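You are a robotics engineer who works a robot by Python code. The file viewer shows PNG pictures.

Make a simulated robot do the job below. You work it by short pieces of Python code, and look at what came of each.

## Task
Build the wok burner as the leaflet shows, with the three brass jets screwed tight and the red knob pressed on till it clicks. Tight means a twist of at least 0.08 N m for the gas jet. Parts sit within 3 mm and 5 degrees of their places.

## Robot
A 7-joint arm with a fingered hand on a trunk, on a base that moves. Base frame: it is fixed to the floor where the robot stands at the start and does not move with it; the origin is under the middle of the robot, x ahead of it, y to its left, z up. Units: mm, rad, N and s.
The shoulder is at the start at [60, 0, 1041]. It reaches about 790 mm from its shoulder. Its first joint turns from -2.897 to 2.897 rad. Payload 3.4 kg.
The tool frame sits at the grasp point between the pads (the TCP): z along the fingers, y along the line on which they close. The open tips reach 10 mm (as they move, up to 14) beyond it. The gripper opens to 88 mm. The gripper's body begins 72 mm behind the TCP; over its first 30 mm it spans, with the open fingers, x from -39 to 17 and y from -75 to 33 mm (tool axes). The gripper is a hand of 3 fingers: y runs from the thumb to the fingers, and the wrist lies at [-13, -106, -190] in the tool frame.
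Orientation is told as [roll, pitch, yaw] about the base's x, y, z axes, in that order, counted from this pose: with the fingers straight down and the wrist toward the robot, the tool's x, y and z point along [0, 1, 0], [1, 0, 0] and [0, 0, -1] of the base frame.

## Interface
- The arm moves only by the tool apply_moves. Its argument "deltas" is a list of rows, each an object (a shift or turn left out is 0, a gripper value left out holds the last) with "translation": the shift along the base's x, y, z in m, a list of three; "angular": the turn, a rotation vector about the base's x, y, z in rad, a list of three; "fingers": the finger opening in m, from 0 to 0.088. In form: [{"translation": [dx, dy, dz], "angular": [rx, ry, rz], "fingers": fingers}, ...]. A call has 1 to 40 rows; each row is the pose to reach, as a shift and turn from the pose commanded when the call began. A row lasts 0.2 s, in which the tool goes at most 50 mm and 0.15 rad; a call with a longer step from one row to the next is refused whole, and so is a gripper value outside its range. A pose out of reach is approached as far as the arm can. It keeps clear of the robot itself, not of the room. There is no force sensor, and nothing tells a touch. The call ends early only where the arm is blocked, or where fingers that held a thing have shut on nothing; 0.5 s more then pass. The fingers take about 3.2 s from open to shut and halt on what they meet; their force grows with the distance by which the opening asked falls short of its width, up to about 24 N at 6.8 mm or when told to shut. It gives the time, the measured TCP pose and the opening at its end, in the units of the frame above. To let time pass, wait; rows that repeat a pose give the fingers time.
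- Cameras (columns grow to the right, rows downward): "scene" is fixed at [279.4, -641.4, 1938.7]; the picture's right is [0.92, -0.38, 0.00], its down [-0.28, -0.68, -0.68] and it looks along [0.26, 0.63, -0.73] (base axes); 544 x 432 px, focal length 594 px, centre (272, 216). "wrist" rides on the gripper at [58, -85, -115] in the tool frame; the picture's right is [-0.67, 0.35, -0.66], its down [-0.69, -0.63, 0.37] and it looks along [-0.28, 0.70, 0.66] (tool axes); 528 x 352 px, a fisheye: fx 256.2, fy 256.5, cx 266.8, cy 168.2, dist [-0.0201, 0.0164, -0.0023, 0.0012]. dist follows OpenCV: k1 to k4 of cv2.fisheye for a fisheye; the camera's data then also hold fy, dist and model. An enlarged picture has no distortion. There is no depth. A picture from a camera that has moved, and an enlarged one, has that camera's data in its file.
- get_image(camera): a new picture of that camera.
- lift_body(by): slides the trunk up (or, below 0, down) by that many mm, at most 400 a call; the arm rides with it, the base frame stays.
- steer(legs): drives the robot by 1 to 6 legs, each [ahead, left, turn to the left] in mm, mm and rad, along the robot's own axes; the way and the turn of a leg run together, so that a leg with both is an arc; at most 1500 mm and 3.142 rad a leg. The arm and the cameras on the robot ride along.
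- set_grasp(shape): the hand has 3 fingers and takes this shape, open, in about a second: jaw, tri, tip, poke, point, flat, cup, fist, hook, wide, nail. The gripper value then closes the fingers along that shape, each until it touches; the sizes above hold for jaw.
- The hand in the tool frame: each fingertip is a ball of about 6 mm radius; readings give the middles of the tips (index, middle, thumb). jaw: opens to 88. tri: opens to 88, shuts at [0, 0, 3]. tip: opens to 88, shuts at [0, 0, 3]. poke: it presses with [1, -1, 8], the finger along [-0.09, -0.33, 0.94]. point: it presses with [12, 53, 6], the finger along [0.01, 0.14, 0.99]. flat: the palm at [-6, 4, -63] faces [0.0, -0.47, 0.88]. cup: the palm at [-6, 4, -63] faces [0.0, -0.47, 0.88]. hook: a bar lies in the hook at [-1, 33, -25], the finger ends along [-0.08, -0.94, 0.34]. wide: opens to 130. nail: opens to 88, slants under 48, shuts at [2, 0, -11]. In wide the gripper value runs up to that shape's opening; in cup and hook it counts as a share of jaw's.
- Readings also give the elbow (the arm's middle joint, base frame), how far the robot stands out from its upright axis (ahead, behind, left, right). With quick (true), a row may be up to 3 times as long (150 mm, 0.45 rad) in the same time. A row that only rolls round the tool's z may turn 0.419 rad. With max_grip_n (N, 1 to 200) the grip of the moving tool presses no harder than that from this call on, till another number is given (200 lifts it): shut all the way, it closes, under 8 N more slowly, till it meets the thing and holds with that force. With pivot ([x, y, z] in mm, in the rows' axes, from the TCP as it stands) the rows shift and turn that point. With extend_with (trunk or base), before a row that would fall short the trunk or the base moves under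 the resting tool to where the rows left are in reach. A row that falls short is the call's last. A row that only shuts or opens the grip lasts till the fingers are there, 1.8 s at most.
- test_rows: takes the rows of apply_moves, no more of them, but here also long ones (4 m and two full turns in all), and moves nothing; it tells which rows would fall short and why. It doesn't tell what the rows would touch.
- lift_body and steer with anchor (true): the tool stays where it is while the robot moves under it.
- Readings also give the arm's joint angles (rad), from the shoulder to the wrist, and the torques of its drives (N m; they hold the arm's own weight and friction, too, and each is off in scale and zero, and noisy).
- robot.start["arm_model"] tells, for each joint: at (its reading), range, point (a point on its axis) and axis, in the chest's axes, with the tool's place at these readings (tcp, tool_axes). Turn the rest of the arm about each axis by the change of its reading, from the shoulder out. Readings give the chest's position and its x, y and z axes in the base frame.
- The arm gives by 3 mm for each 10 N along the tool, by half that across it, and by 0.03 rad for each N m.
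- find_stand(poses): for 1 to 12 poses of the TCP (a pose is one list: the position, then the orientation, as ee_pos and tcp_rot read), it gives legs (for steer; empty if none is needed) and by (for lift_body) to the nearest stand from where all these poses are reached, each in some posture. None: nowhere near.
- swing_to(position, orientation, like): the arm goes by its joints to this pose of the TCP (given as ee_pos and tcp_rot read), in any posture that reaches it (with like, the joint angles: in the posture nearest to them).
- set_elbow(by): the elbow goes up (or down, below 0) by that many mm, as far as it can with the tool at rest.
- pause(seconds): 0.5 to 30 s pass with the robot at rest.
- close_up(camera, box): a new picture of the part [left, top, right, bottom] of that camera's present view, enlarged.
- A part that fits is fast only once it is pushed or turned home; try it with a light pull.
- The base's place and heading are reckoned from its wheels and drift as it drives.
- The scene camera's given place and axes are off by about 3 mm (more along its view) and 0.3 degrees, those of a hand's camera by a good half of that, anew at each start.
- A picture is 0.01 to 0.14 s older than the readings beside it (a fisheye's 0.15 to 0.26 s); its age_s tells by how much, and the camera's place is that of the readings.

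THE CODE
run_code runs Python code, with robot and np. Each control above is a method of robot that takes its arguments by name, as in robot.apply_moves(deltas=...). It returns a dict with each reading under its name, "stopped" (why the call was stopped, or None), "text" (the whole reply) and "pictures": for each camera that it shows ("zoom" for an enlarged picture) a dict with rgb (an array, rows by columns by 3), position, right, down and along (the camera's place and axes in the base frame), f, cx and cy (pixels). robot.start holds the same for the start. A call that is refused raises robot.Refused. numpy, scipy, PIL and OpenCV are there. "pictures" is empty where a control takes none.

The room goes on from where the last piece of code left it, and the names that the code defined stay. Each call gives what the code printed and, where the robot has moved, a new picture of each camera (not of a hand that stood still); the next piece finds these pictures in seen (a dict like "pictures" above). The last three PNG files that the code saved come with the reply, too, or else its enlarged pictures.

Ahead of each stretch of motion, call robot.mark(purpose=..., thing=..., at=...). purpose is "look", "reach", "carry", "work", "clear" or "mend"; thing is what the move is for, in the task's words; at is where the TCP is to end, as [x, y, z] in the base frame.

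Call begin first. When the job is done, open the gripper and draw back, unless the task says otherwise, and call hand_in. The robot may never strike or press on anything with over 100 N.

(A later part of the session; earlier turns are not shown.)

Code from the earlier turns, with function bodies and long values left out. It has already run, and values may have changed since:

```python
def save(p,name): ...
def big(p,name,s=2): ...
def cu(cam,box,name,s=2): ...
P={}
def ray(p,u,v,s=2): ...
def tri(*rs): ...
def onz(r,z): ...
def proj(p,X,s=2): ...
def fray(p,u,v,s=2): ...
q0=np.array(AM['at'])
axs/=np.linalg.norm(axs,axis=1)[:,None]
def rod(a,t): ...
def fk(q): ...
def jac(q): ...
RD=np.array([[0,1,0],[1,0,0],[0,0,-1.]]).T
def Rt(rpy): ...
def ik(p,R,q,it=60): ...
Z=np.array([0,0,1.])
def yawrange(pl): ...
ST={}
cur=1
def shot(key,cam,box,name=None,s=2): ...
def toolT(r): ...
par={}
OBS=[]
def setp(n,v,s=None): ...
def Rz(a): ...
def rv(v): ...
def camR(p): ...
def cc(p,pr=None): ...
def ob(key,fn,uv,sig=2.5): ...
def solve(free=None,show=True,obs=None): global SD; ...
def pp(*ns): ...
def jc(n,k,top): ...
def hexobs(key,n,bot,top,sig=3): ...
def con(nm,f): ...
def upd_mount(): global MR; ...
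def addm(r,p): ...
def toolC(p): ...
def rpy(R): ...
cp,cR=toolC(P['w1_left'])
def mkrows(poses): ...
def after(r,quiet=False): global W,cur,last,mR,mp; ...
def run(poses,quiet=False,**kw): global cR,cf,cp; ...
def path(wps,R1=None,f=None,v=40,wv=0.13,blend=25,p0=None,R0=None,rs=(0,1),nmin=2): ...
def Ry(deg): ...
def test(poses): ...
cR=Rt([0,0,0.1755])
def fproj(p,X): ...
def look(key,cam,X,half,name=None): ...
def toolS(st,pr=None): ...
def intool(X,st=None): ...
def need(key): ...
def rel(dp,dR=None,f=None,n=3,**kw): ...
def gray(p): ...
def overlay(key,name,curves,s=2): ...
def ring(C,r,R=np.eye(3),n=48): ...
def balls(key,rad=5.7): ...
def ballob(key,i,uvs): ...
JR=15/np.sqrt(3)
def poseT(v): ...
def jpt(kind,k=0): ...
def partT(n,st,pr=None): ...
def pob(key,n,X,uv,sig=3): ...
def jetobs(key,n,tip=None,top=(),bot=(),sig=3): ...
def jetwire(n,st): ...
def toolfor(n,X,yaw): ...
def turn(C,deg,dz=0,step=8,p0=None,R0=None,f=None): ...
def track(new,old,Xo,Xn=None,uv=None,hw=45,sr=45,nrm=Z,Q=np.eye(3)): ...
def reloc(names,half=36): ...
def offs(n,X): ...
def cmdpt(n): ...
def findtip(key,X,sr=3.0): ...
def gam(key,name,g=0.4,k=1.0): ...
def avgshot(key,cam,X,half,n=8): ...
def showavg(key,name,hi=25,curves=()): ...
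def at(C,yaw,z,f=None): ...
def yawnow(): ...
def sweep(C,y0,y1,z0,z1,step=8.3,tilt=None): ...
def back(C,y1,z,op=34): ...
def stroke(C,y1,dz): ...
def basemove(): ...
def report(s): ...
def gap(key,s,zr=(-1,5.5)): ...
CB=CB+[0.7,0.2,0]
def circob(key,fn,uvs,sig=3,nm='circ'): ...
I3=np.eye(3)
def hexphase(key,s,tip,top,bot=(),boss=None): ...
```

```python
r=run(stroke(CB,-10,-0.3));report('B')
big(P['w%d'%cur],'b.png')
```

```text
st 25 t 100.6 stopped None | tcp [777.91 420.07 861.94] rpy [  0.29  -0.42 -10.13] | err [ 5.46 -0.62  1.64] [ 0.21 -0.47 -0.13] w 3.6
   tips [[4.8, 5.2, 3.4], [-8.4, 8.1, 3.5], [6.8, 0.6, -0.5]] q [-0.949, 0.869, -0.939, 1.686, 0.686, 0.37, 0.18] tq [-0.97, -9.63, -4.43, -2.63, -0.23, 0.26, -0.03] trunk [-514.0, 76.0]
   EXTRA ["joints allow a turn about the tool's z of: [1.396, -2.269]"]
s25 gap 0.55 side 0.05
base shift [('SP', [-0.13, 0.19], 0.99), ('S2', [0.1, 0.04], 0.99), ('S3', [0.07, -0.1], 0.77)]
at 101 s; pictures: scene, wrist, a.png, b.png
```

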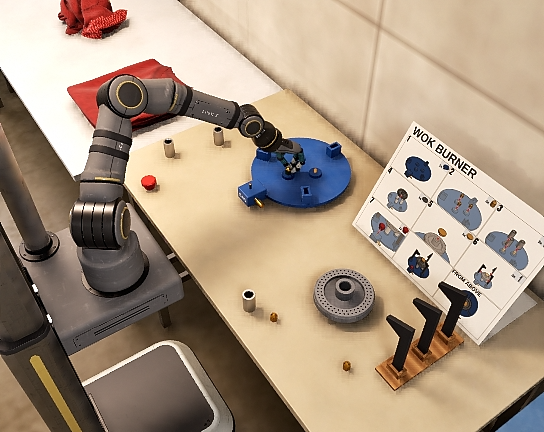

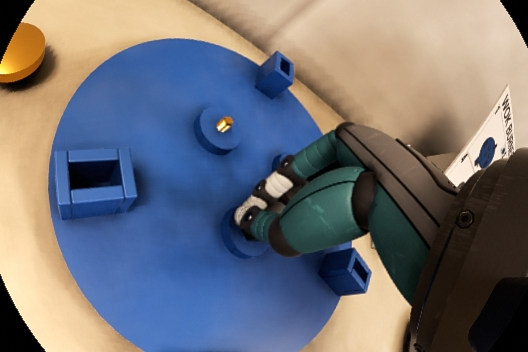

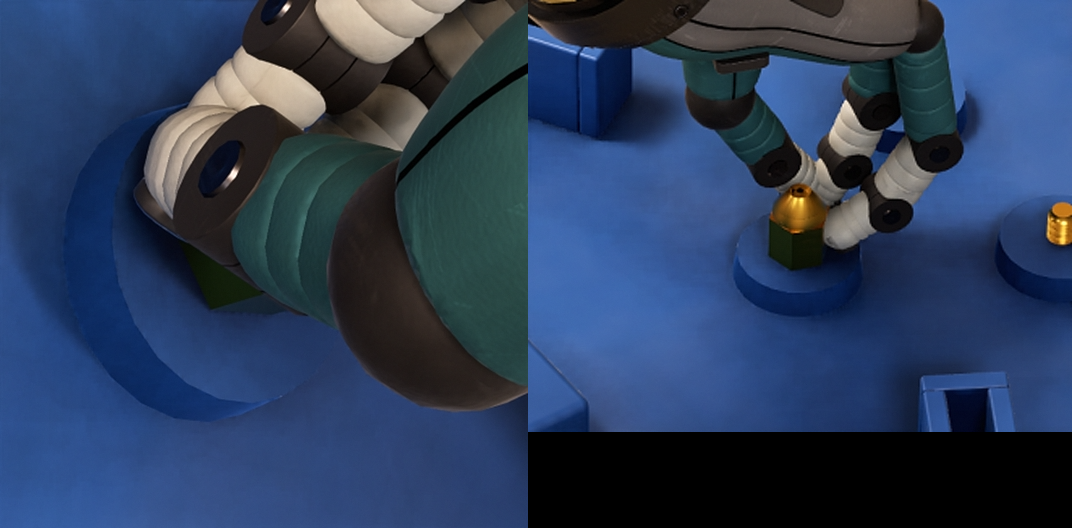

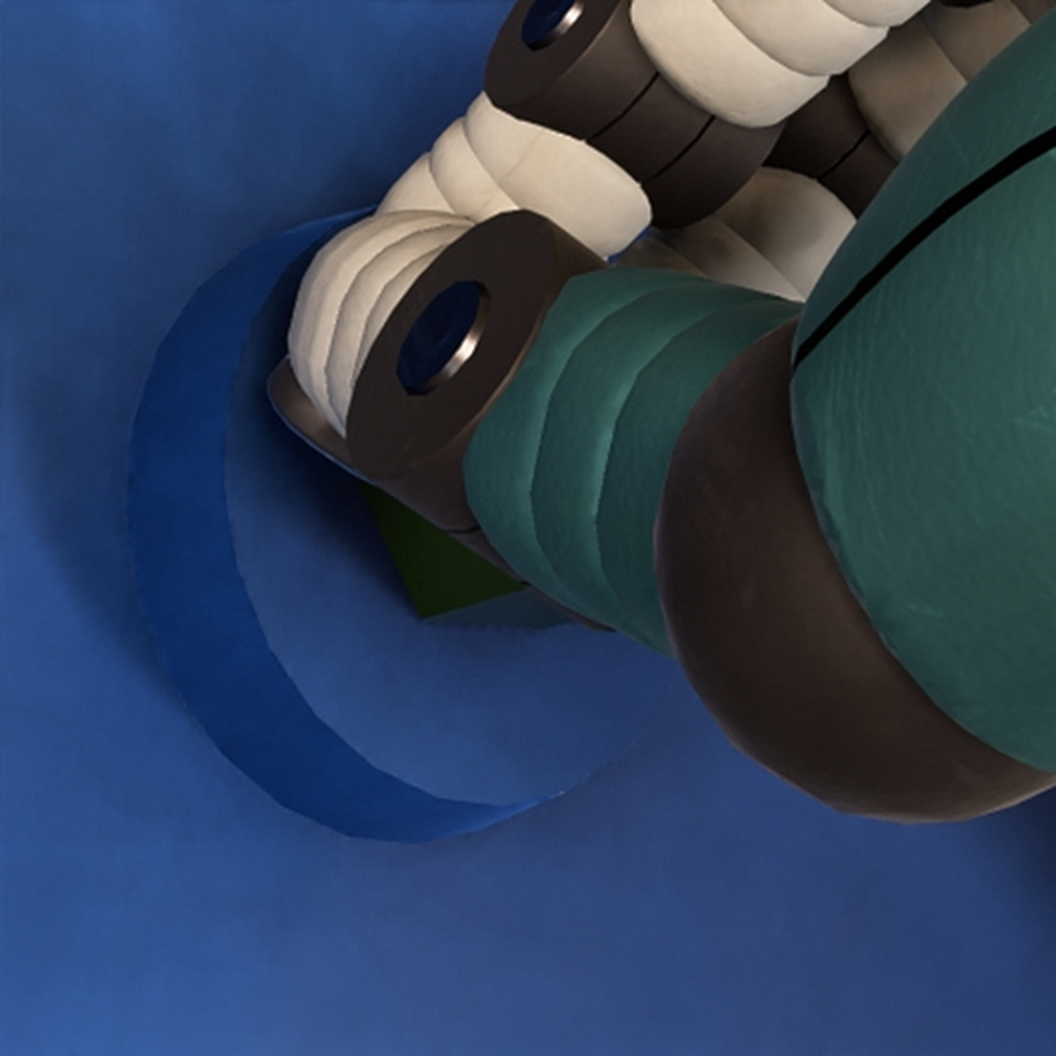

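```python
robot.mark(purpose='mend',thing='brass jet',at=[float(x) for x in par['B']])
r=run([(cp,cR,34)])
look('w%d'%cur,'wrist',par['B'],44,'a.png');print(cur)
```

```text
st 26 t 101.8 stopped None | tcp [773.44 420.29 860.8 ] rpy [  0.06  -0.31 -10.18] | err [ 0.99 -0.4   0.5 ] [ 0.   -0.31 -0.18] w 34.8
   tips [[4.3, 22.3, 2.9], [-8.7, 22.6, 3.5], [0.4, -24.7, 2.0]] q [-0.955, 0.869, -0.941, 1.689, 0.686, 0.374, 0.18] tq [-0.6, -10.33, -4.61, -3.08, -0.07, -0.57, -0.01] trunk [-514.0, 76.0]
   EXTRA ["joints allow a turn about the tool's z of: [1.396, -2.269]"]
26
at 102 s; pictures: scene, wrist, a.png
```

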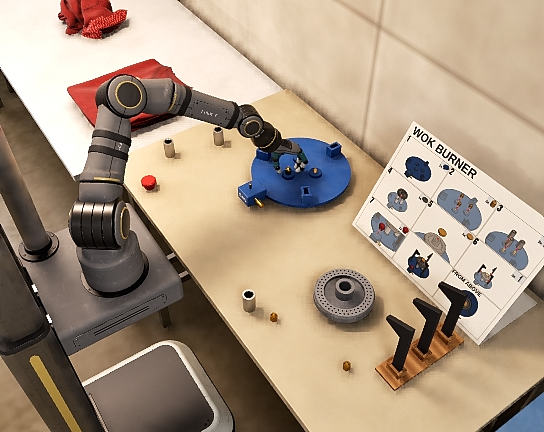

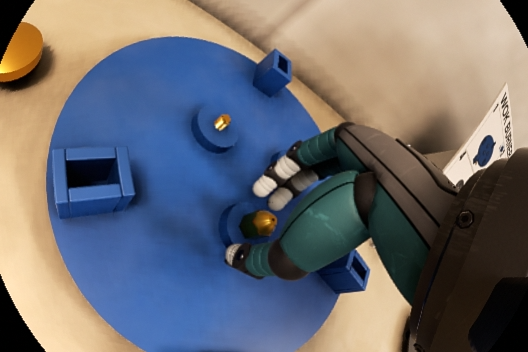

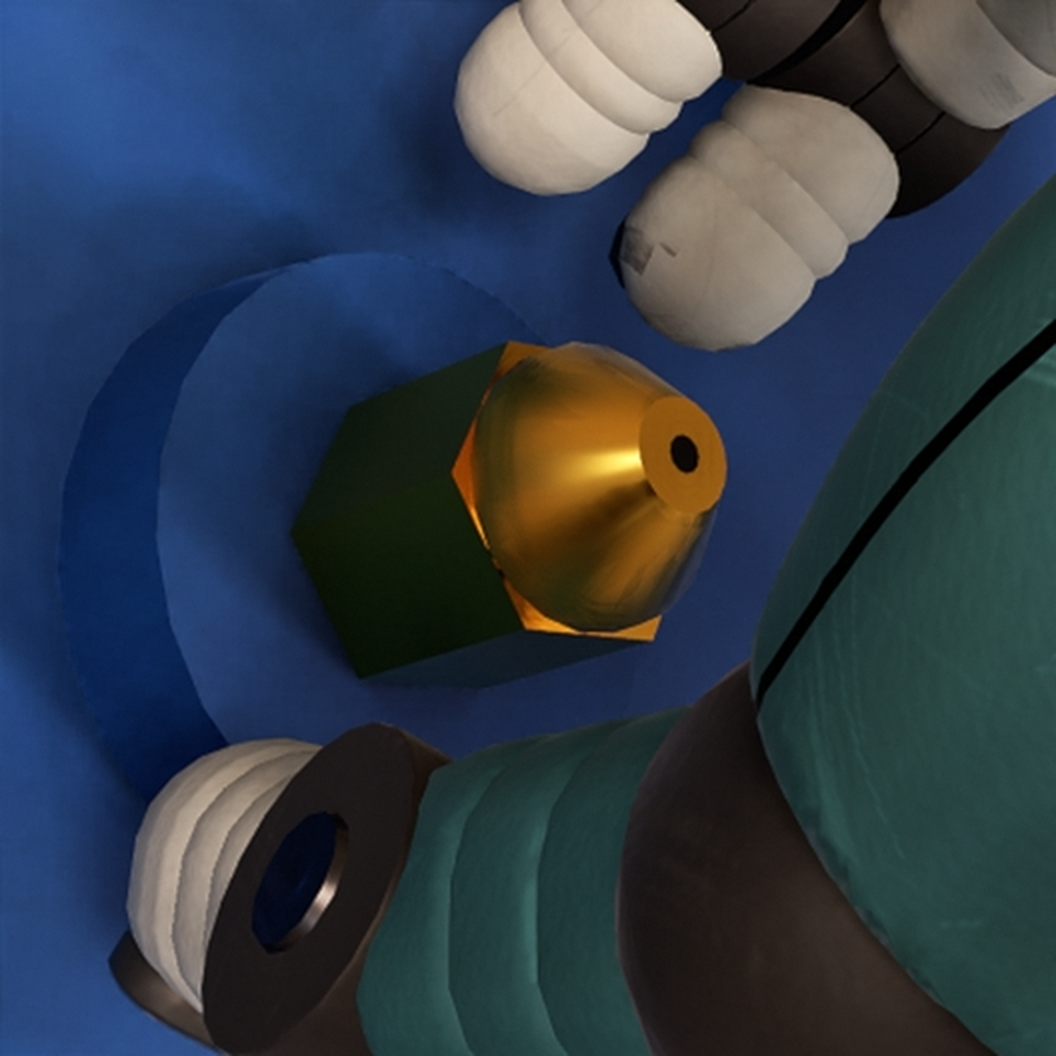

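```python
hexphase('w26','B',(684,454),[(507,341),(451,472),(523,630),(653,642)],[(350,408),(291,532),(361,679),(483,688)],[(370,253),(310,262),(220,322),(185,378),(162,460),(159,530),(170,625),(203,705),(440,267),(500,303)])
for k in ('s20','s22','s23','s25'): gap(k,'B')
```

```text
rms 0.54 bad []
w26 hex angle 52.7 (in hand 2.9) gap 0.21 height 22.16 stud in tool [-4.72 -0.58  1.73]
s20 gap 1.15 side 0.00
s22 gap 0.80 side -0.05
s23 gap 0.65 side 0.00
s25 gap 0.55 side 0.05
at 102 s; pictures: none, as the robot has not moved
```

```python
CB=CB+[-0.7,-1.1,0];GO=np.array([0,-1.6,0])
r=run(sweep(CB,-10,-26,cp[2],860.2,step=6))
look('w%d'%cur,'wrist',par['B'],44,'c.png')
robot.mark(purpose='work',thing='brass jet',at=[float(x) for x in par['B']])
r=run([(cp,cR,0)]+sweep(CB,-26,-56,cp[2],cp[2],step=4.5));report('B');big(P['w%d'%cur],'b.png')
```

```text
st 27 t 103.1 stopped None | tcp [772.53 415.85 860.5 ] rpy [ -0.29  -0.27 -26.11] | err [ 0.6  -2.23  0.3 ] [-0.38 -0.11 -0.11] w 34.8
   tips [[4.3, 22.3, 2.9], [-8.7, 22.6, 3.5], [0.3, -23.7, 3.5]] q [-1.073, 1.065, -1.136, 1.604, 0.67, 0.583, 0.569] tq [0.0, -10.73, -5.48, -2.77, -0.07, -0.36, -0.01] trunk [-514.0, 76.0]
   EXTRA ["joints allow a turn about the tool's z of: [1.222, -2.618]"]
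st 28 t 106.8 stopped None | tcp [773.85 417.67 861.65] rpy [ -0.13  -0.35 -55.98] | err [1.29 0.14 1.45] [-0.36 -0.08  0.02] w 7.2
   tips [[5.1, 8.5, 3.2], [-10.0, 8.9, 2.4], [-2.4, -11.6, 2.5]] q [-1.025, 1.319, -1.299, 1.288, 0.648, 1.059, 1.164] tq [-0.06, -11.77, -7.18, -2.58, -0.28, -0.8, 0.24] trunk [-514.0, 76.0]
   EXTRA ["joints allow a turn about the tool's z of: [0.698, -2.967]"]
s28 gap 0.60 side -0.05
base shift [('SP', [-0.14, 0.13], 0.97), ('S2', [0.1, 0.04], 0.99), ('S3', [0.01, -0.1], 0.86)]
at 107 s; pictures: scene, wrist, c.png, a.png, b.png
```

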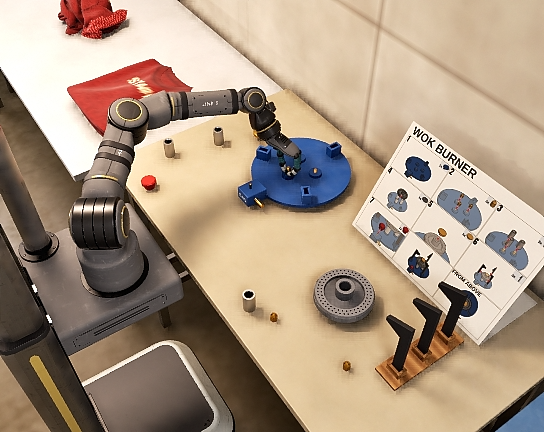

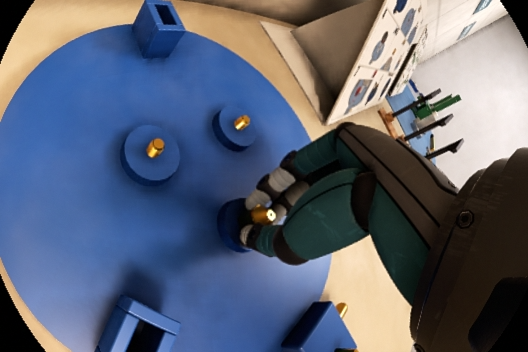

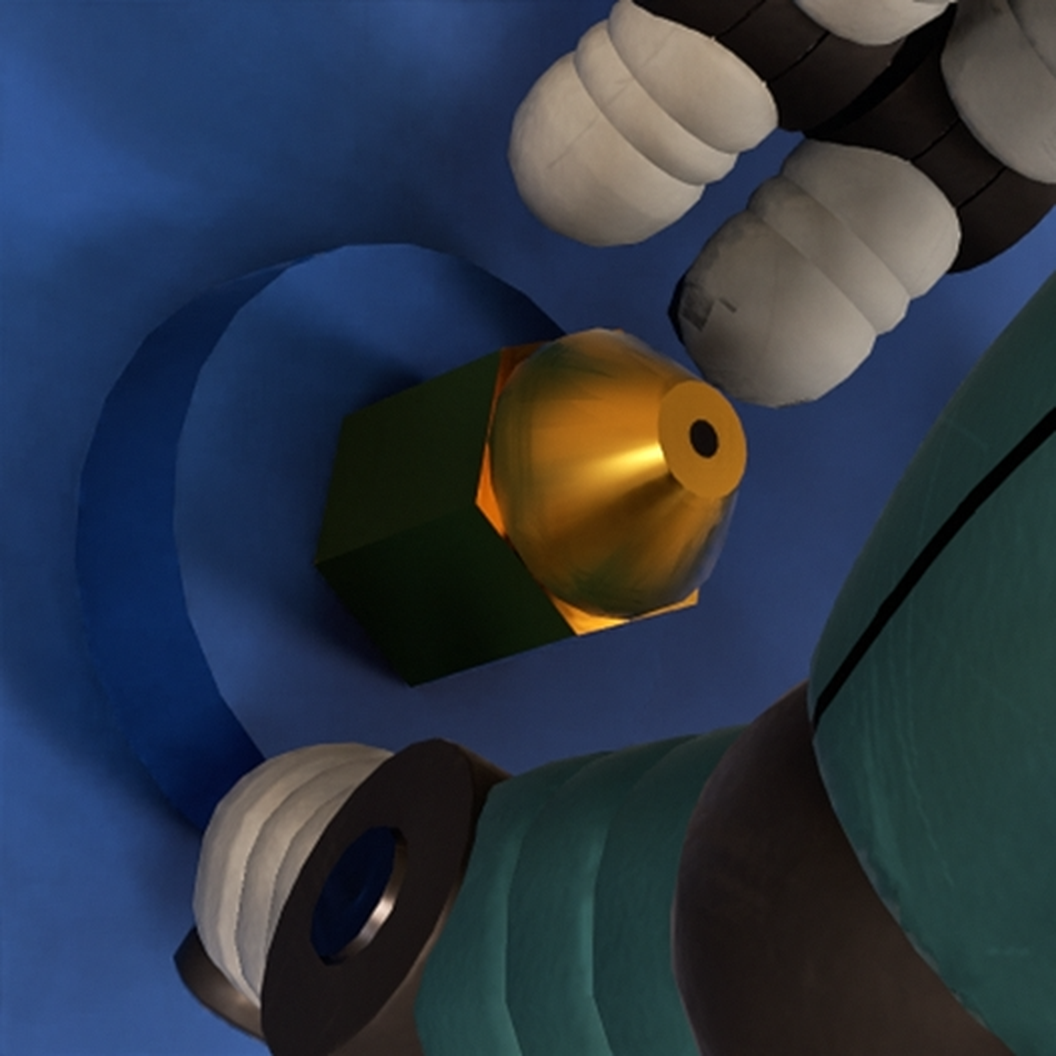

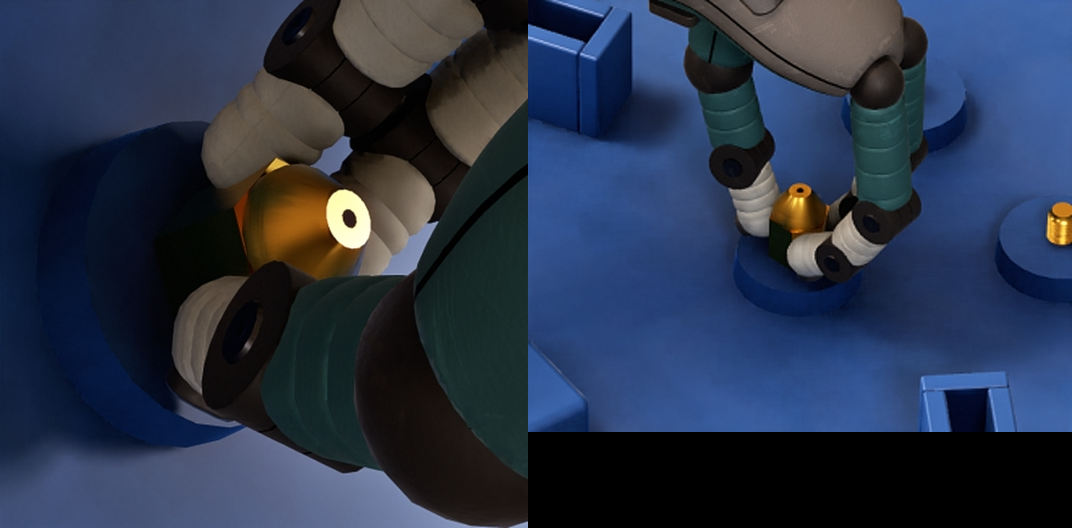

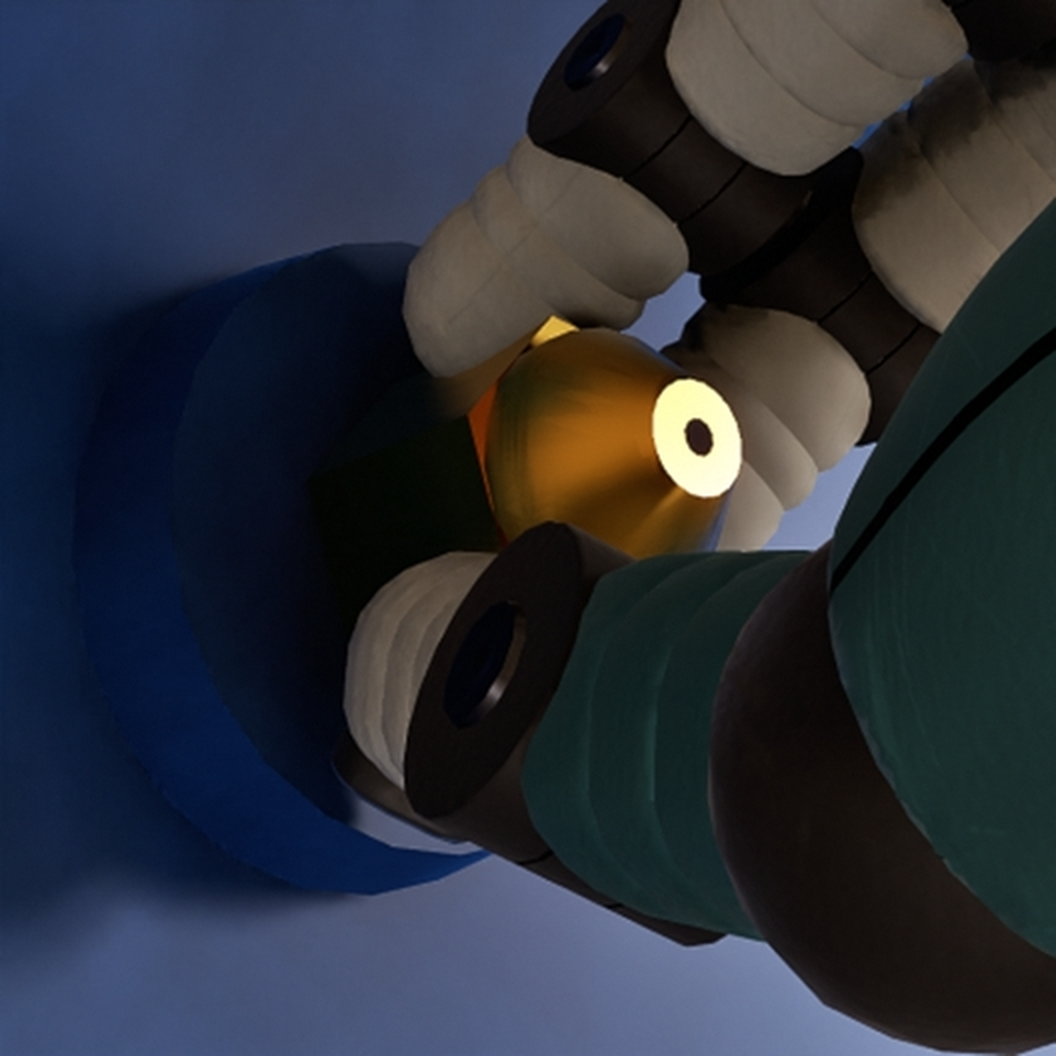

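```python
hexphase('w27','B',(704,438),[(501,350),(476,501),(576,635),(698,602)],[(343,420),(315,563),(413,686)],[(415,244),(350,244),(238,307),(197,378),(178,455),(174,530),(185,610),(218,695),(475,262),(530,296)])
hexphase('w28','B',(698,437),[(553,317),(467,416)],[(308,481)])
# gravity model from free states
def grav_reg(q):
    R=np.eye(3);Rs=[]
    for i in range(7): R=R@rod(axs[i],q[i]-q0[i]);Rs.append(R)
    p,_,PP,AA=fk(q);Y=np.zeros((7,21+7))
    for i in range(7):
        for l in range(i,7):
            for k in range(3): Y[i,3*l+k]=AA[i]@np.cross(Rs[l][:,k],Z)
        Y[i,21+i]=1
    return Y
FREE=[0,1,2,3,4,6,7,13,15,17,19,21,24,26,27]
SG=np.array([.35,.5,.25,.2,.12,.15,.035])
def gfit():
    global GP
    Y=np.vstack([grav_reg(np.array(ST[s]['joint angles']))/SG[:,None] for s in FREE]);t=np.concatenate([np.array(ST[s]['joint torques'])/SG for s in FREE])
    GP=np.linalg.solve(Y.T@Y+np.diag([0.02]*21+[10]*7),Y.T@t);print('res',((t-Y@GP).reshape(-1,7)*SG).std(0).round(3).tolist())
def wrench(s):
    q=np.array(ST[s]['joint angles']);t=np.array(ST[s]['joint torques'])-grav_reg(q)@GP
    J=jac(q)[0].copy();J[:3]/=1000;Rc=np.array(ST[s]['chest axes']).T;J=np.vstack([Rc@J[:3],Rc@J[3:]])
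    A=J.T/SG[:,None];H=A.T@A+np.diag([1e-3]*3+[1/0.1**2]*2+[1]);w=np.linalg.solve(H,A.T@(t/SG))
    print('st',s,'hand applies F',w[:3].round(1),'M',w[3:].round(3).tolist(),'+-',np.sqrt(np.diag(np.linalg.inv(H)))[[0,1,2,5]].round(2));return w
gfit()
for s in (8,9,10,11,12,14,16,18,20,22,23,25,28): wrench(s)
```

```text
rms 0.82 bad []
w27 hex angle 52.8 (in hand 18.9) gap 0.20 height 22.08 stud in tool [-0.57  0.74  1.16]
rms 0.36 bad []
w28 hex angle 52.6 (in hand 48.6) gap 0.30 height 22.12 stud in tool [-2.3   1.1   1.97]
res [0.279, 0.356, 0.112, 0.158, 0.042, 0.08, 0.021]
st 8 hand applies F [ 1.1  1.3 -0.4] M [-0.031, 0.016, -0.06] +- [0.71 0.54 0.7  0.08]
st 9 hand applies F [ 2.7  3.5 -2.9] M [0.007, -0.027, -0.023] +- [0.71 0.54 0.71 0.08]
st 10 hand applies F [ 2.   3.4 -8. ] M [-0.028, 0.021, -0.032] +- [0.72 0.54 0.71 0.08]
st 11 hand applies F [ 1.8  0.3 -7. ] M [-0.011, 0.021, -0.102] +- [1.28 0.49 1.27 0.09]
st 12 hand applies F [-1.9 -0.2 -5.3] M [-0.023, 0.016, -0.102] +- [0.78 0.45 0.68 0.08]
st 14 hand applies F [-3.1  1.7  0.6] M [-0.013, 0.025, -0.105] +- [0.77 0.44 0.68 0.07]
st 16 hand applies F [-3.5  3.4  2.5] M [-0.01, 0.022, -0.121] +- [0.78 0.44 0.68 0.07]
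st 18 hand applies F [-4.2  4.   1.2] M [0.008, 0.034, -0.114] +- [0.77 0.44 0.68 0.07]
st 20 hand applies F [-2.4  0.4 -0. ] M [0.004, 0.028, -0.101] +- [0.77 0.44 0.68 0.07]
st 22 hand applies F [-3.5 -1.   5.6] M [-0.038, -0.004, -0.107] +- [1.06 0.4  0.94 0.08]
st 23 hand applies F [-2.5  2.   2.6] M [0.022, 0.036, -0.174] +- [0.78 0.44 0.68 0.07]
st 25 hand applies F [-5.  -0.7  2.6] M [-0.034, 0.003, -0.072] +- [1.17 0.41 1.09 0.08]
st 28 hand applies F [3.  1.3 1.5] M [-0.016, 0.02, -0.178] +- [0.84 0.41 0.71 0.07]
at 107 s; pictures: none, as the robot has not moved
```

```python
ps=[(p,R,0) for p,R,f in sweep(CB,-56,-72,cp[2],cp[2],step=3.3)]
r=run(ps,max_grip_n=200);report('B');big(P['w%d'%cur],'b.png');wrench(cur)
```

```text
st 29 t 108.7 stopped None | tcp [781.16 414.31 858.65] rpy [  0.33  -0.32 -71.98] | err [ 8.41 -2.81 -1.55] [-0.21 -0.41  0.02] w 5.7
   tips [[2.7, -2.5, -1.0], [-10.3, 6.9, 2.1], [11.8, 13.5, -9.9]] q [-0.897, 1.391, -1.318, 1.047, 0.635, 1.314, 1.454] tq [-4.86, -12.94, -3.17, -0.7, -0.09, 4.9, -0.71] trunk [-514.0, 76.0]
   EXTRA ["joints allow a turn about the tool's z of: [0.349, -3.316]"]
s29 gap 0.55 side -0.15
base shift [('SP', [-0.16, 0.13], 0.97), ('S2', [0.11, 0.04], 0.99), ('S3', [-0.01, -0.12], 0.81)]
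st 29 hand applies F [-24.5   2.5   7.1] M [-0.003, 0.062, -0.051] +- [0.79 0.42 0.68 0.07]
at 109 s; pictures: scene, wrist, a.png, b.png
```

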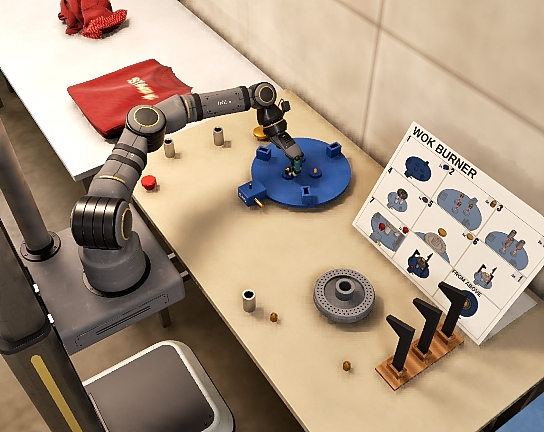

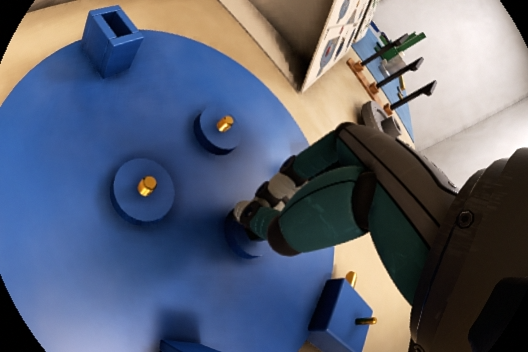

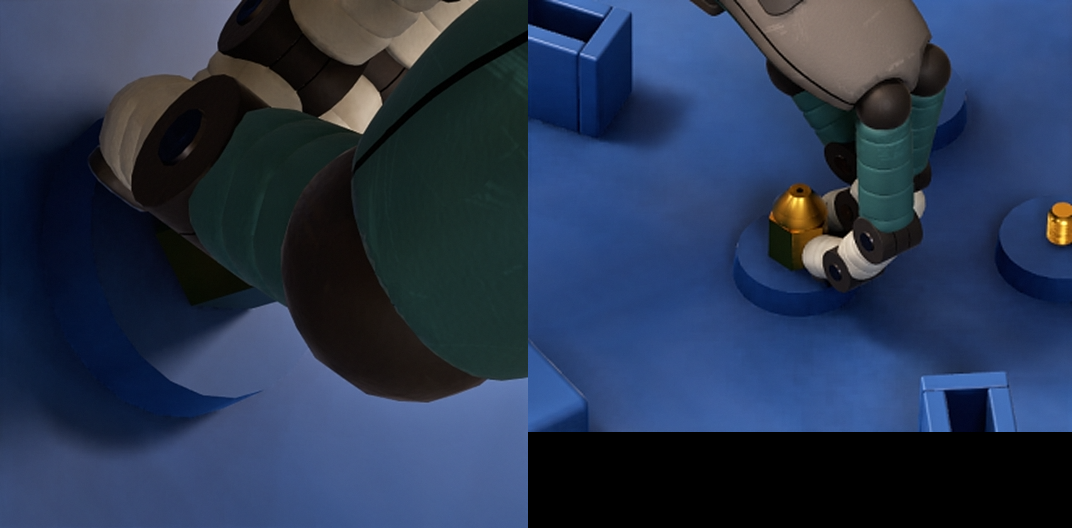

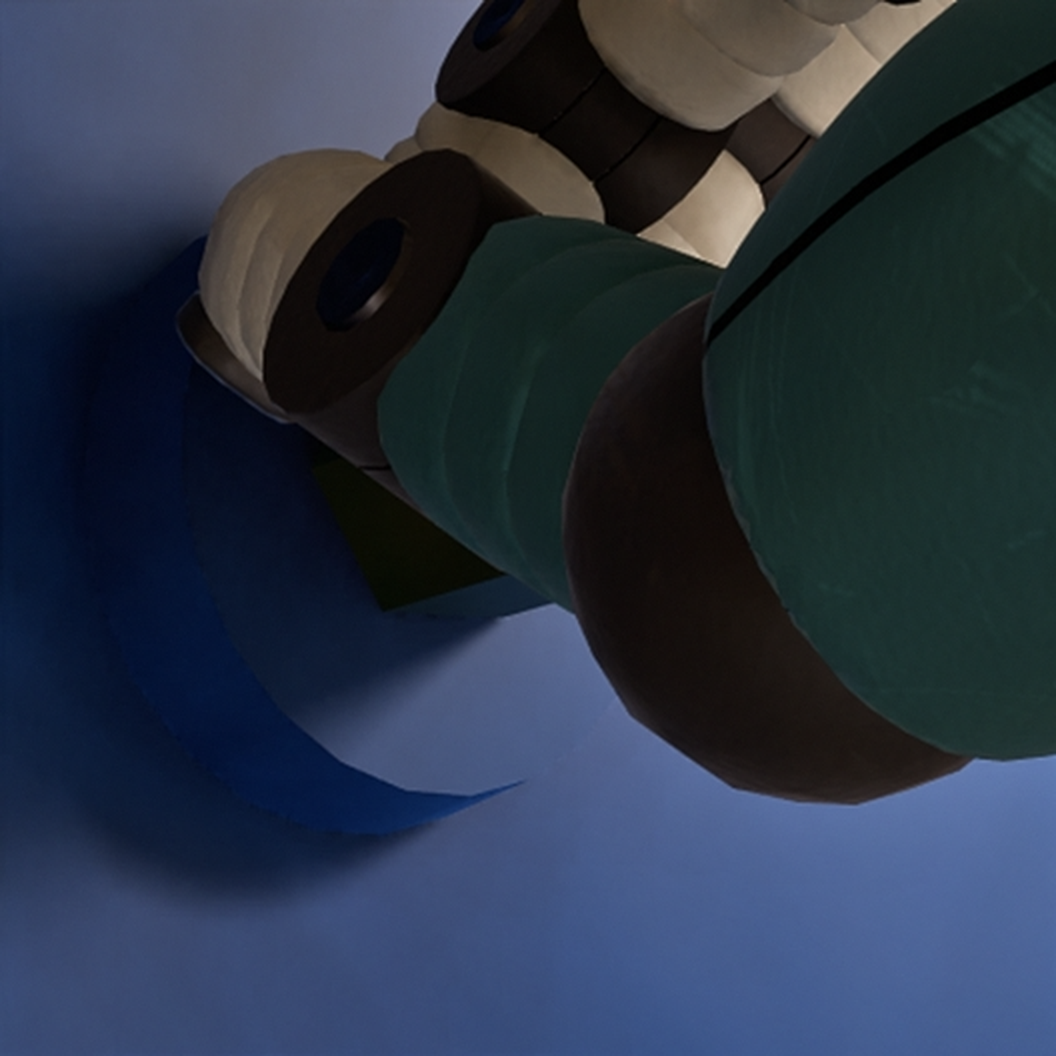

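```python
robot.mark(purpose='clear',thing='brass jet',at=[float(x) for x in par['B']])
r=run([(cp,cR,34)],max_grip_n=15)
look('w%d'%cur,'wrist',par['B'],44,'a.png');print(cur);wrench(cur)
```

```text
st 30 t 110.0 stopped None | tcp [773.77 415.62 861.12] rpy [ -0.1   -0.15 -72.26] | err [ 1.01 -1.51  0.92] [-0.17  0.05 -0.26] w 34.3
   tips [[4.4, 24.2, 3.2], [-9.4, 22.2, 3.6], [-0.3, -22.8, 3.5]] q [-0.908, 1.386, -1.316, 1.059, 0.635, 1.325, 1.45] tq [-0.14, -12.23, -5.64, -1.57, -0.49, -0.08, 0.03] trunk [-514.0, 76.0]
   EXTRA ["joints allow a turn about the tool's z of: [0.349, -3.316]"]
30
st 30 hand applies F [0.1 0.3 0.1] M [-0.02, 0.014, -0.044] +- [0.79 0.43 0.68 0.07]
at 110 s; pictures: scene, wrist, a.png
```

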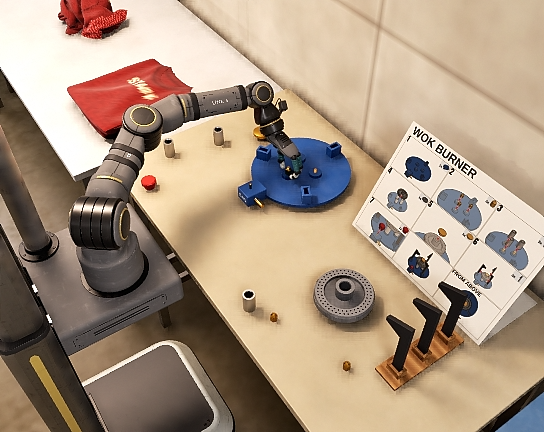

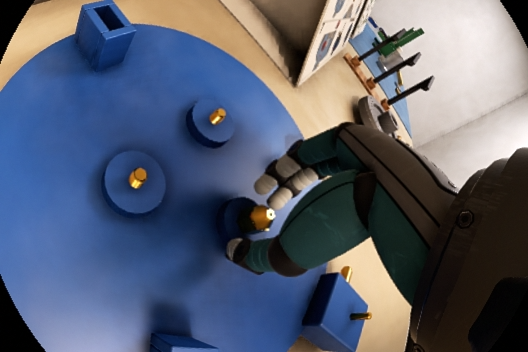

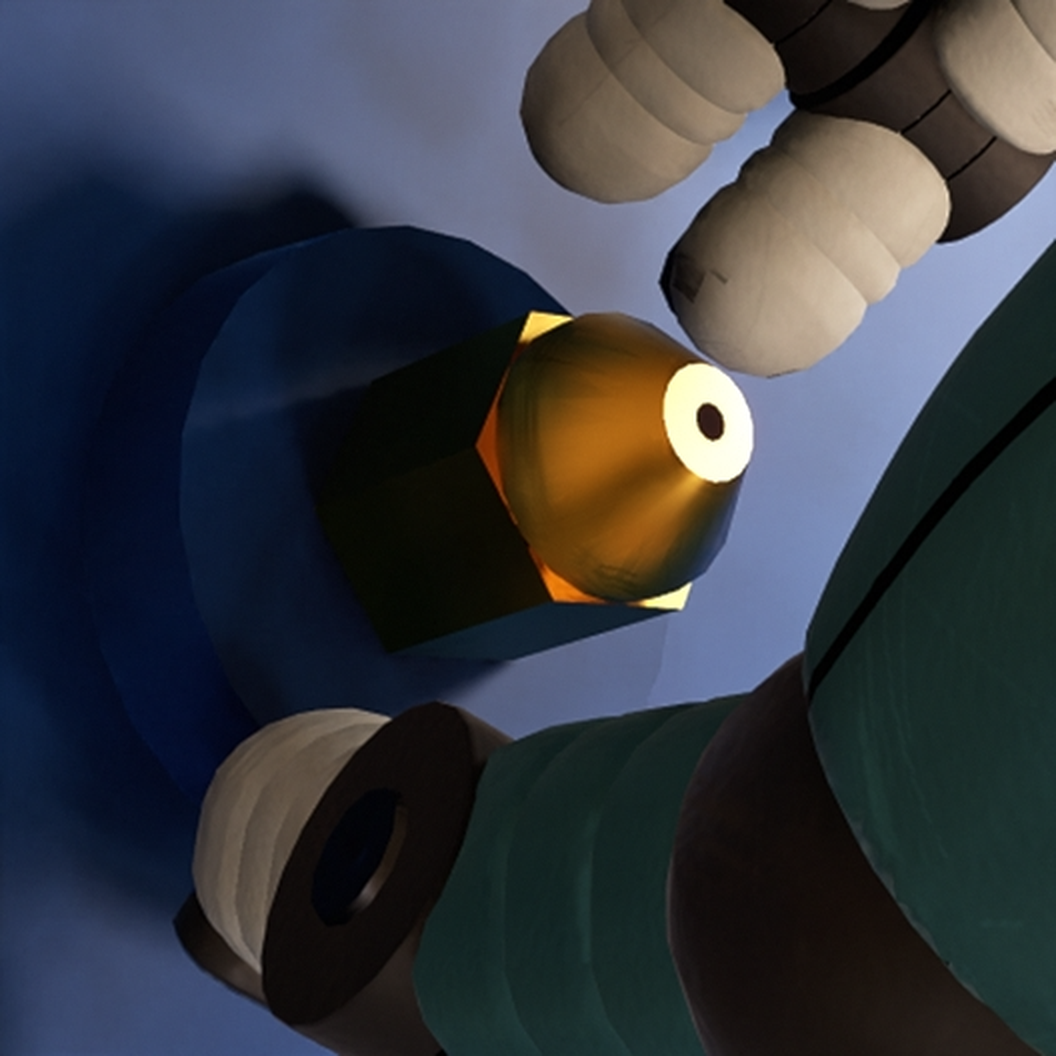

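```python
hexphase('w30','B',(710,421),[(529,312),(476,445),(554,601),(683,610)],[(372,381),(388,653),(512,659)],[(410,226),(345,231),(245,292),(203,358),(182,440),(181,520),(195,600),(225,678),(470,243),(528,274)])
FREE.append(30);gfit()
for s in (20,23,27,28,30): wrench(s)
for s in (14,16,18,20,22,23,25,27,28,30):
    q=np.array(ST[s]['joint angles']);print(s,(np.array(ST[s]['joint torques'])-grav_reg(q)@GP).round(2))
```

```text
rms 0.51 bad []
w30 hex angle 52.7 (in hand 5.0) gap 0.26 height 22.17 stud in tool [-1.08  0.52  0.86]
res [0.273, 0.346, 0.114, 0.157, 0.041, 0.077, 0.021]
st 20 hand applies F [-2.5  0.3 -0.1] M [0.009, 0.025, -0.097] +- [0.77 0.44 0.68 0.07]
st 23 hand applies F [-2.6  1.9  2.5] M [0.028, 0.033, -0.17] +- [0.78 0.44 0.68 0.07]
st 27 hand applies F [-0.2  0.1  0.5] M [0.04, 0.027, 0.029] +- [1.03 0.4  0.91 0.08]
st 28 hand applies F [2.9 1.2 1.5] M [-0.007, 0.016, -0.173] +- [0.84 0.41 0.71 0.07]
st 30 hand applies F [0.  0.2 0.1] M [-0.013, 0.011, -0.039] +- [0.79 0.43 0.68 0.07]
14 [-0.87 -0.02  0.74 -0.41  0.34  0.74 -0.03]
16 [-1.82 -1.23  0.54 -1.1   0.45  0.7  -0.03]
18 [-2.12 -0.63  1.17 -1.12  0.79  0.85 -0.08]
20 [-0.09 -0.1   0.78  0.06  0.15  0.62 -0.02]
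22 [-0.25 -0.62 -1.73 -0.05 -0.26  0.19  0.01]
23 [-0.81 -1.22  0.04 -0.62  0.25  0.63  0.04]
25 [-0.71  0.25 -0.14  0.75 -0.17  0.72 -0.04]
27 [ 0.26 -0.69  0.03 -0.12  0.09  0.06 -0.02]
28 [ 0.2  -0.43 -1.08 -0.93  0.11 -0.55  0.23]
30 [ 0.12  0.    0.05 -0.14 -0.01  0.06  0.02]
at 110 s; pictures: none, as the robot has not moved
```

```python
CO=np.array([1.0,-1.3,0.3])   # usual offset of the real TCP from the commanded one
def grasp_pose(X,yaw,off=(0,-1.8,0)):
    Q=Rz(np.radians(yaw));return np.array(X,float)-Q@np.array(off,float)-CO,Q@RD
pp('J1','J1a','J3','J3a')
g,R1=grasp_pose(par['J1']+[0,0,14],-32)
robot.mark(purpose='reach',thing='brass jet',at=[float(x) for x in par['J1']-[0,0,11]])
ps=path([cp+[0,0,70],g+[0,0,65],g],R1,blend=45,rs=(0.08,0.9));test(ps)
r=run(ps);FREE.append(cur)
look('w%d'%cur,'wrist',par['J1']+[0,0,0],45,'a.png');look('s%d'%cur,'scene',par['J1']+[0,0,5],30,'b.png');print(cur)
print(fproj(W,[par[n] for n in ('H','J3','T3')]))
look('w%d_h'%cur,'wrist',par['H']-[0,0,30],80,'c.png')
```

```text
J1 [563.611, 28.215, 841.131] +- 0
J1a [-0.0821] +- 0
J3 [655.202, -140.004, 841.136] +- 0
J3a [-0.0311] +- 0
every row is in reach
fingertips at the last pose, as now bent (base frame): [[588.0, 21.0, 853.0], [579.0, 10.0, 853.0], [545.0, 42.0, 853.0]]
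st 31 t 114.7 stopped None | tcp [568.33  30.99 857.1 ] rpy [ -0.13   0.09 -32.07] | err [ 4.77 -0.05  2.27] [-0.06  0.15 -0.07] w 34.2
   tips [[4.4, 22.5, 3.0], [-9.4, 22.2, 3.6], [-0.3, -22.8, 3.5]] q [-1.066, -0.4, -1.916, 2.445, 1.147, -0.239, -1.477] tq [-0.68, 3.51, 1.72, -3.49, -0.05, -0.12, 0.07] trunk [-514.0, 76.0]
   EXTRA ["joints allow a turn about the tool's z of: [6.109, -3.84]"]
31
[[280.19  45.79]
 [353.92 168.45]
 [191.49 292.95]]
at 115 s; pictures: scene, wrist, a.png, b.png, c.png
```

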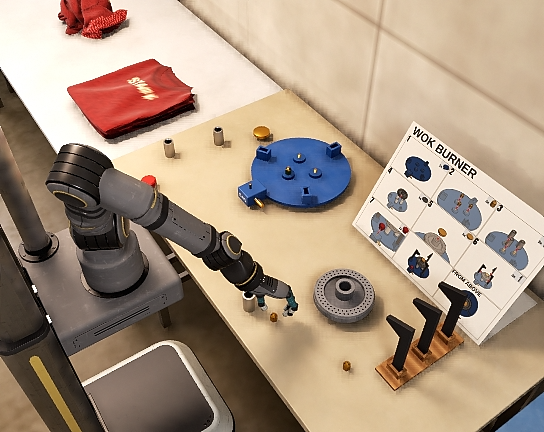

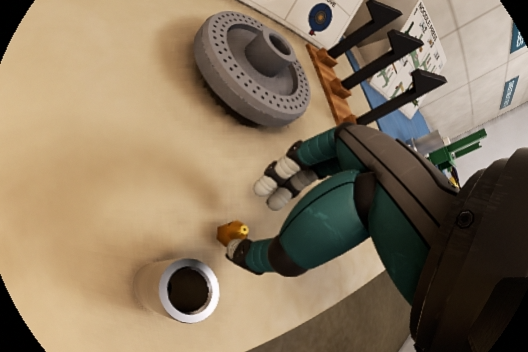

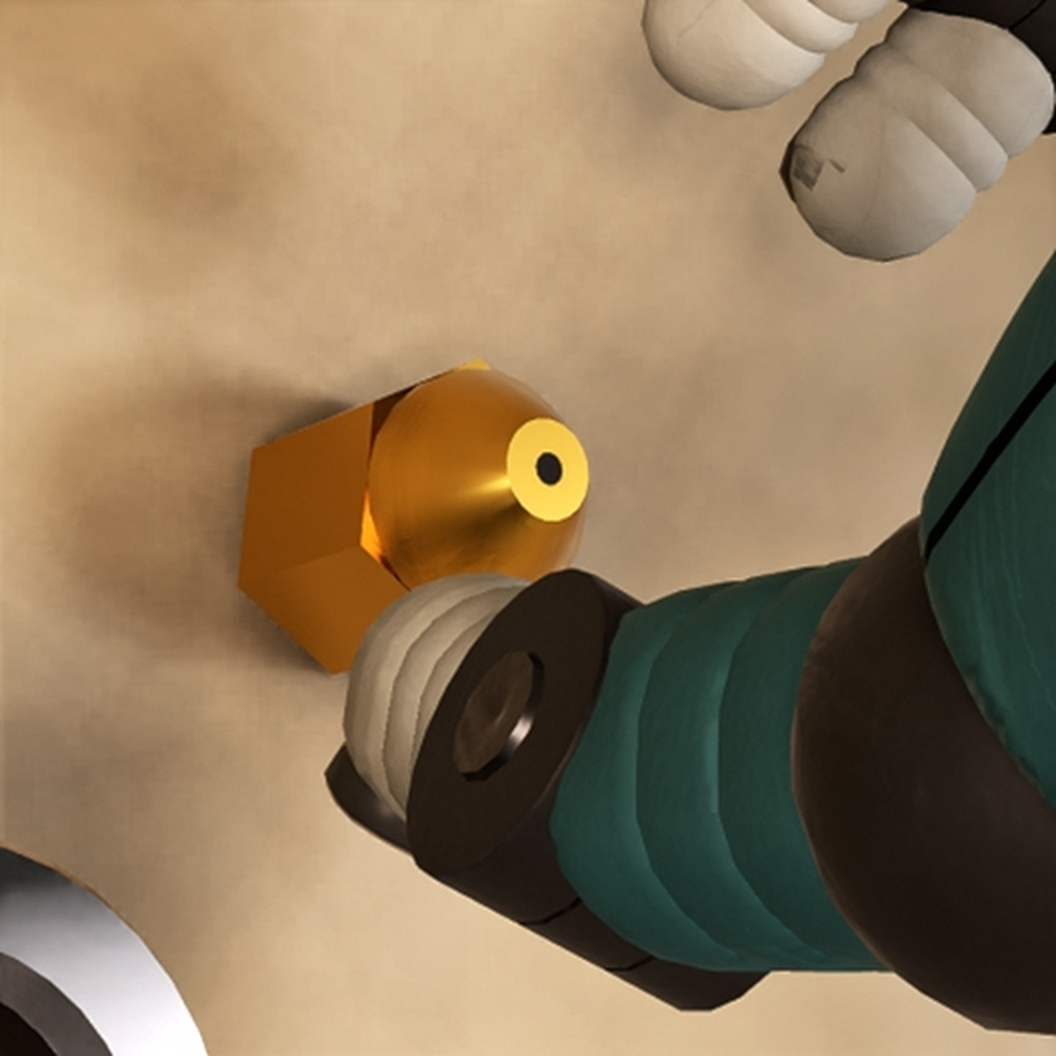

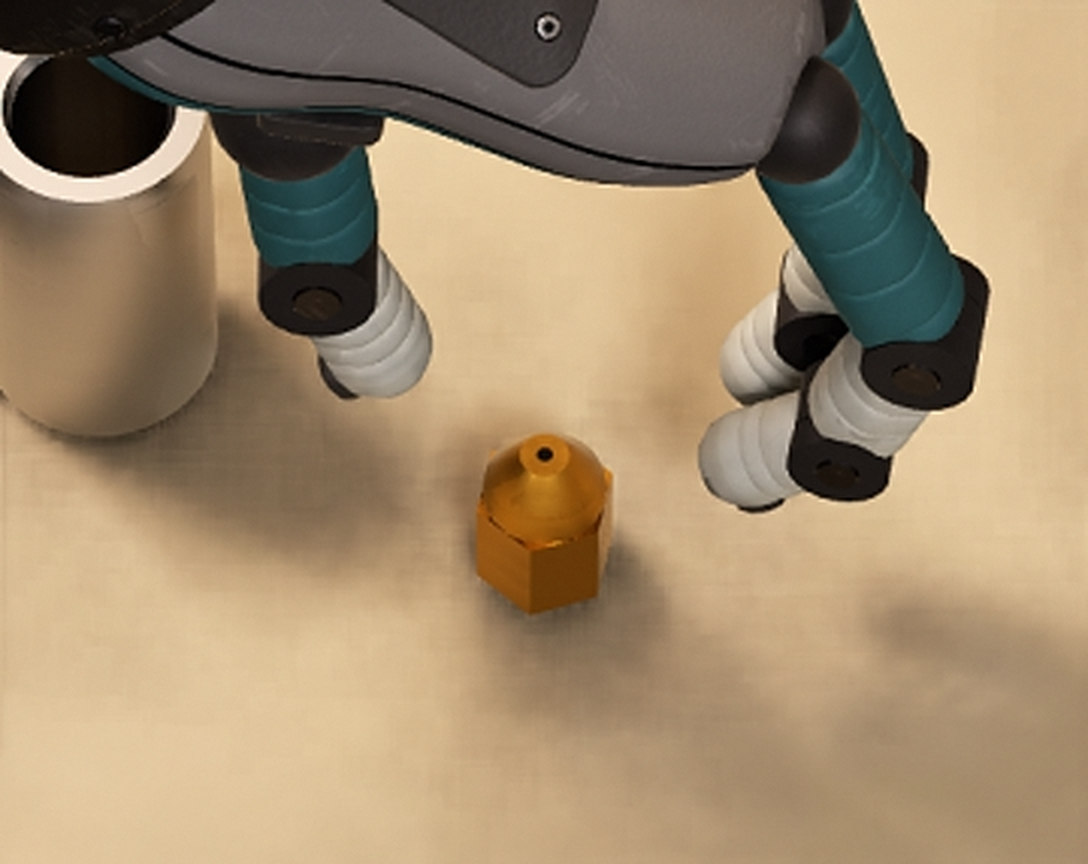

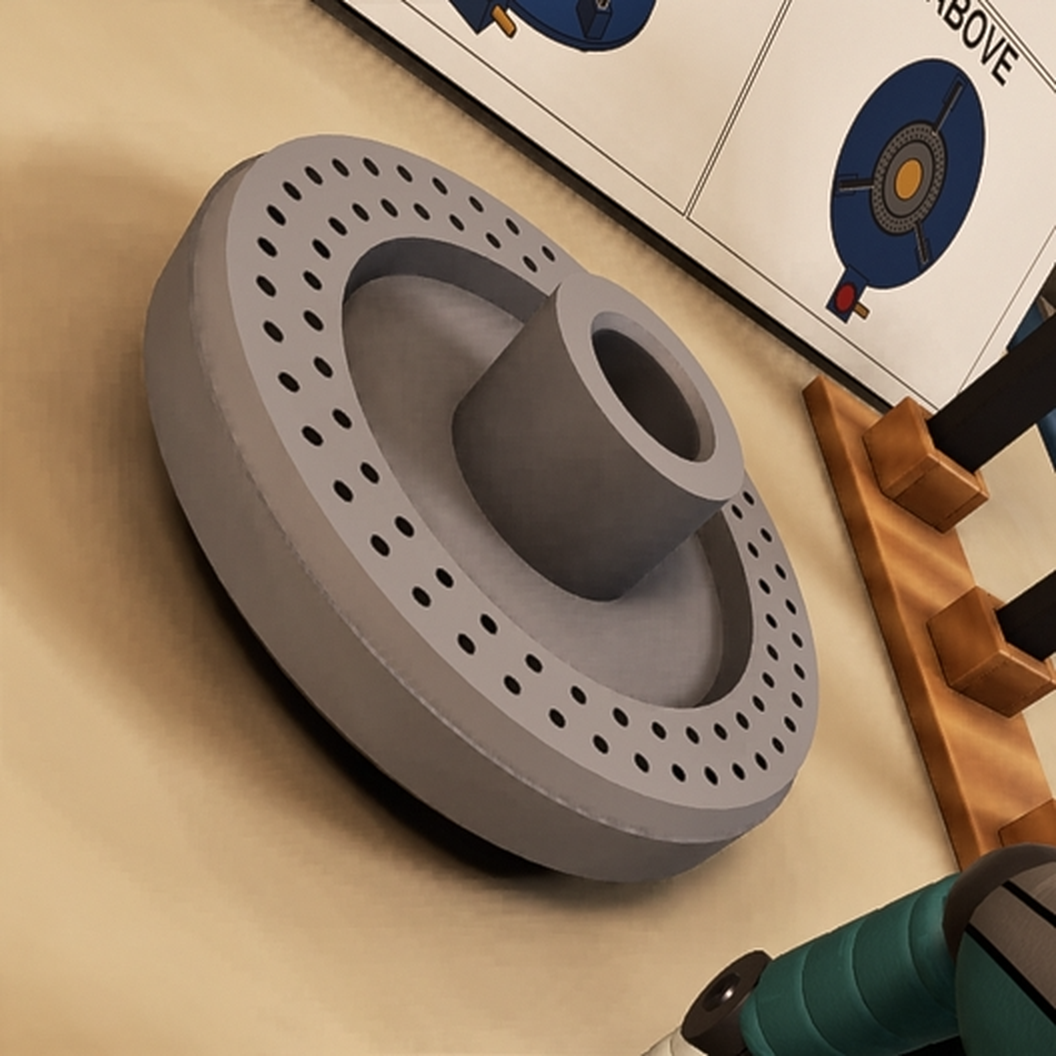

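```python
ob('w31','J1',(549,468));ob('s31','J1',(544,454))
hexobs('w31','J1',[(252,450),(237,585),(331,675)],[(480,360),(372,403),(360,546)],3)
ballob('s31',0,[(720,365),(728,392),(745,404),(733,330)])
ballob('s31',1,[(698,455),(708,488),(735,506),(712,423)])
ob('w31_h','H',(653,386),4)
look('w31_t3','wrist',par['T3'],50,'a.png')
shot('w31_sup','wrist',[310,0,450,130],'b.png')
solve();pp('J1','n31','w_t');print(intool(par['J1']))
```

```text
rms 0.44 bad []
J1 [563.86, 28.184, 841.257] +- [0.528, 0.523, 0.495]
n31 [-0.405, -0.423, -0.579, -0.0, 0.001, -0.0] +- [0.503, 0.51, 0.455, 0.001, 0.001, 0.001]
w_t [-0.256, -1.125, 1.115] +- [0.35, 0.279, 0.441]
[-4.07 -2.07 15.25]
at 115 s; pictures: a.png, b.png
```

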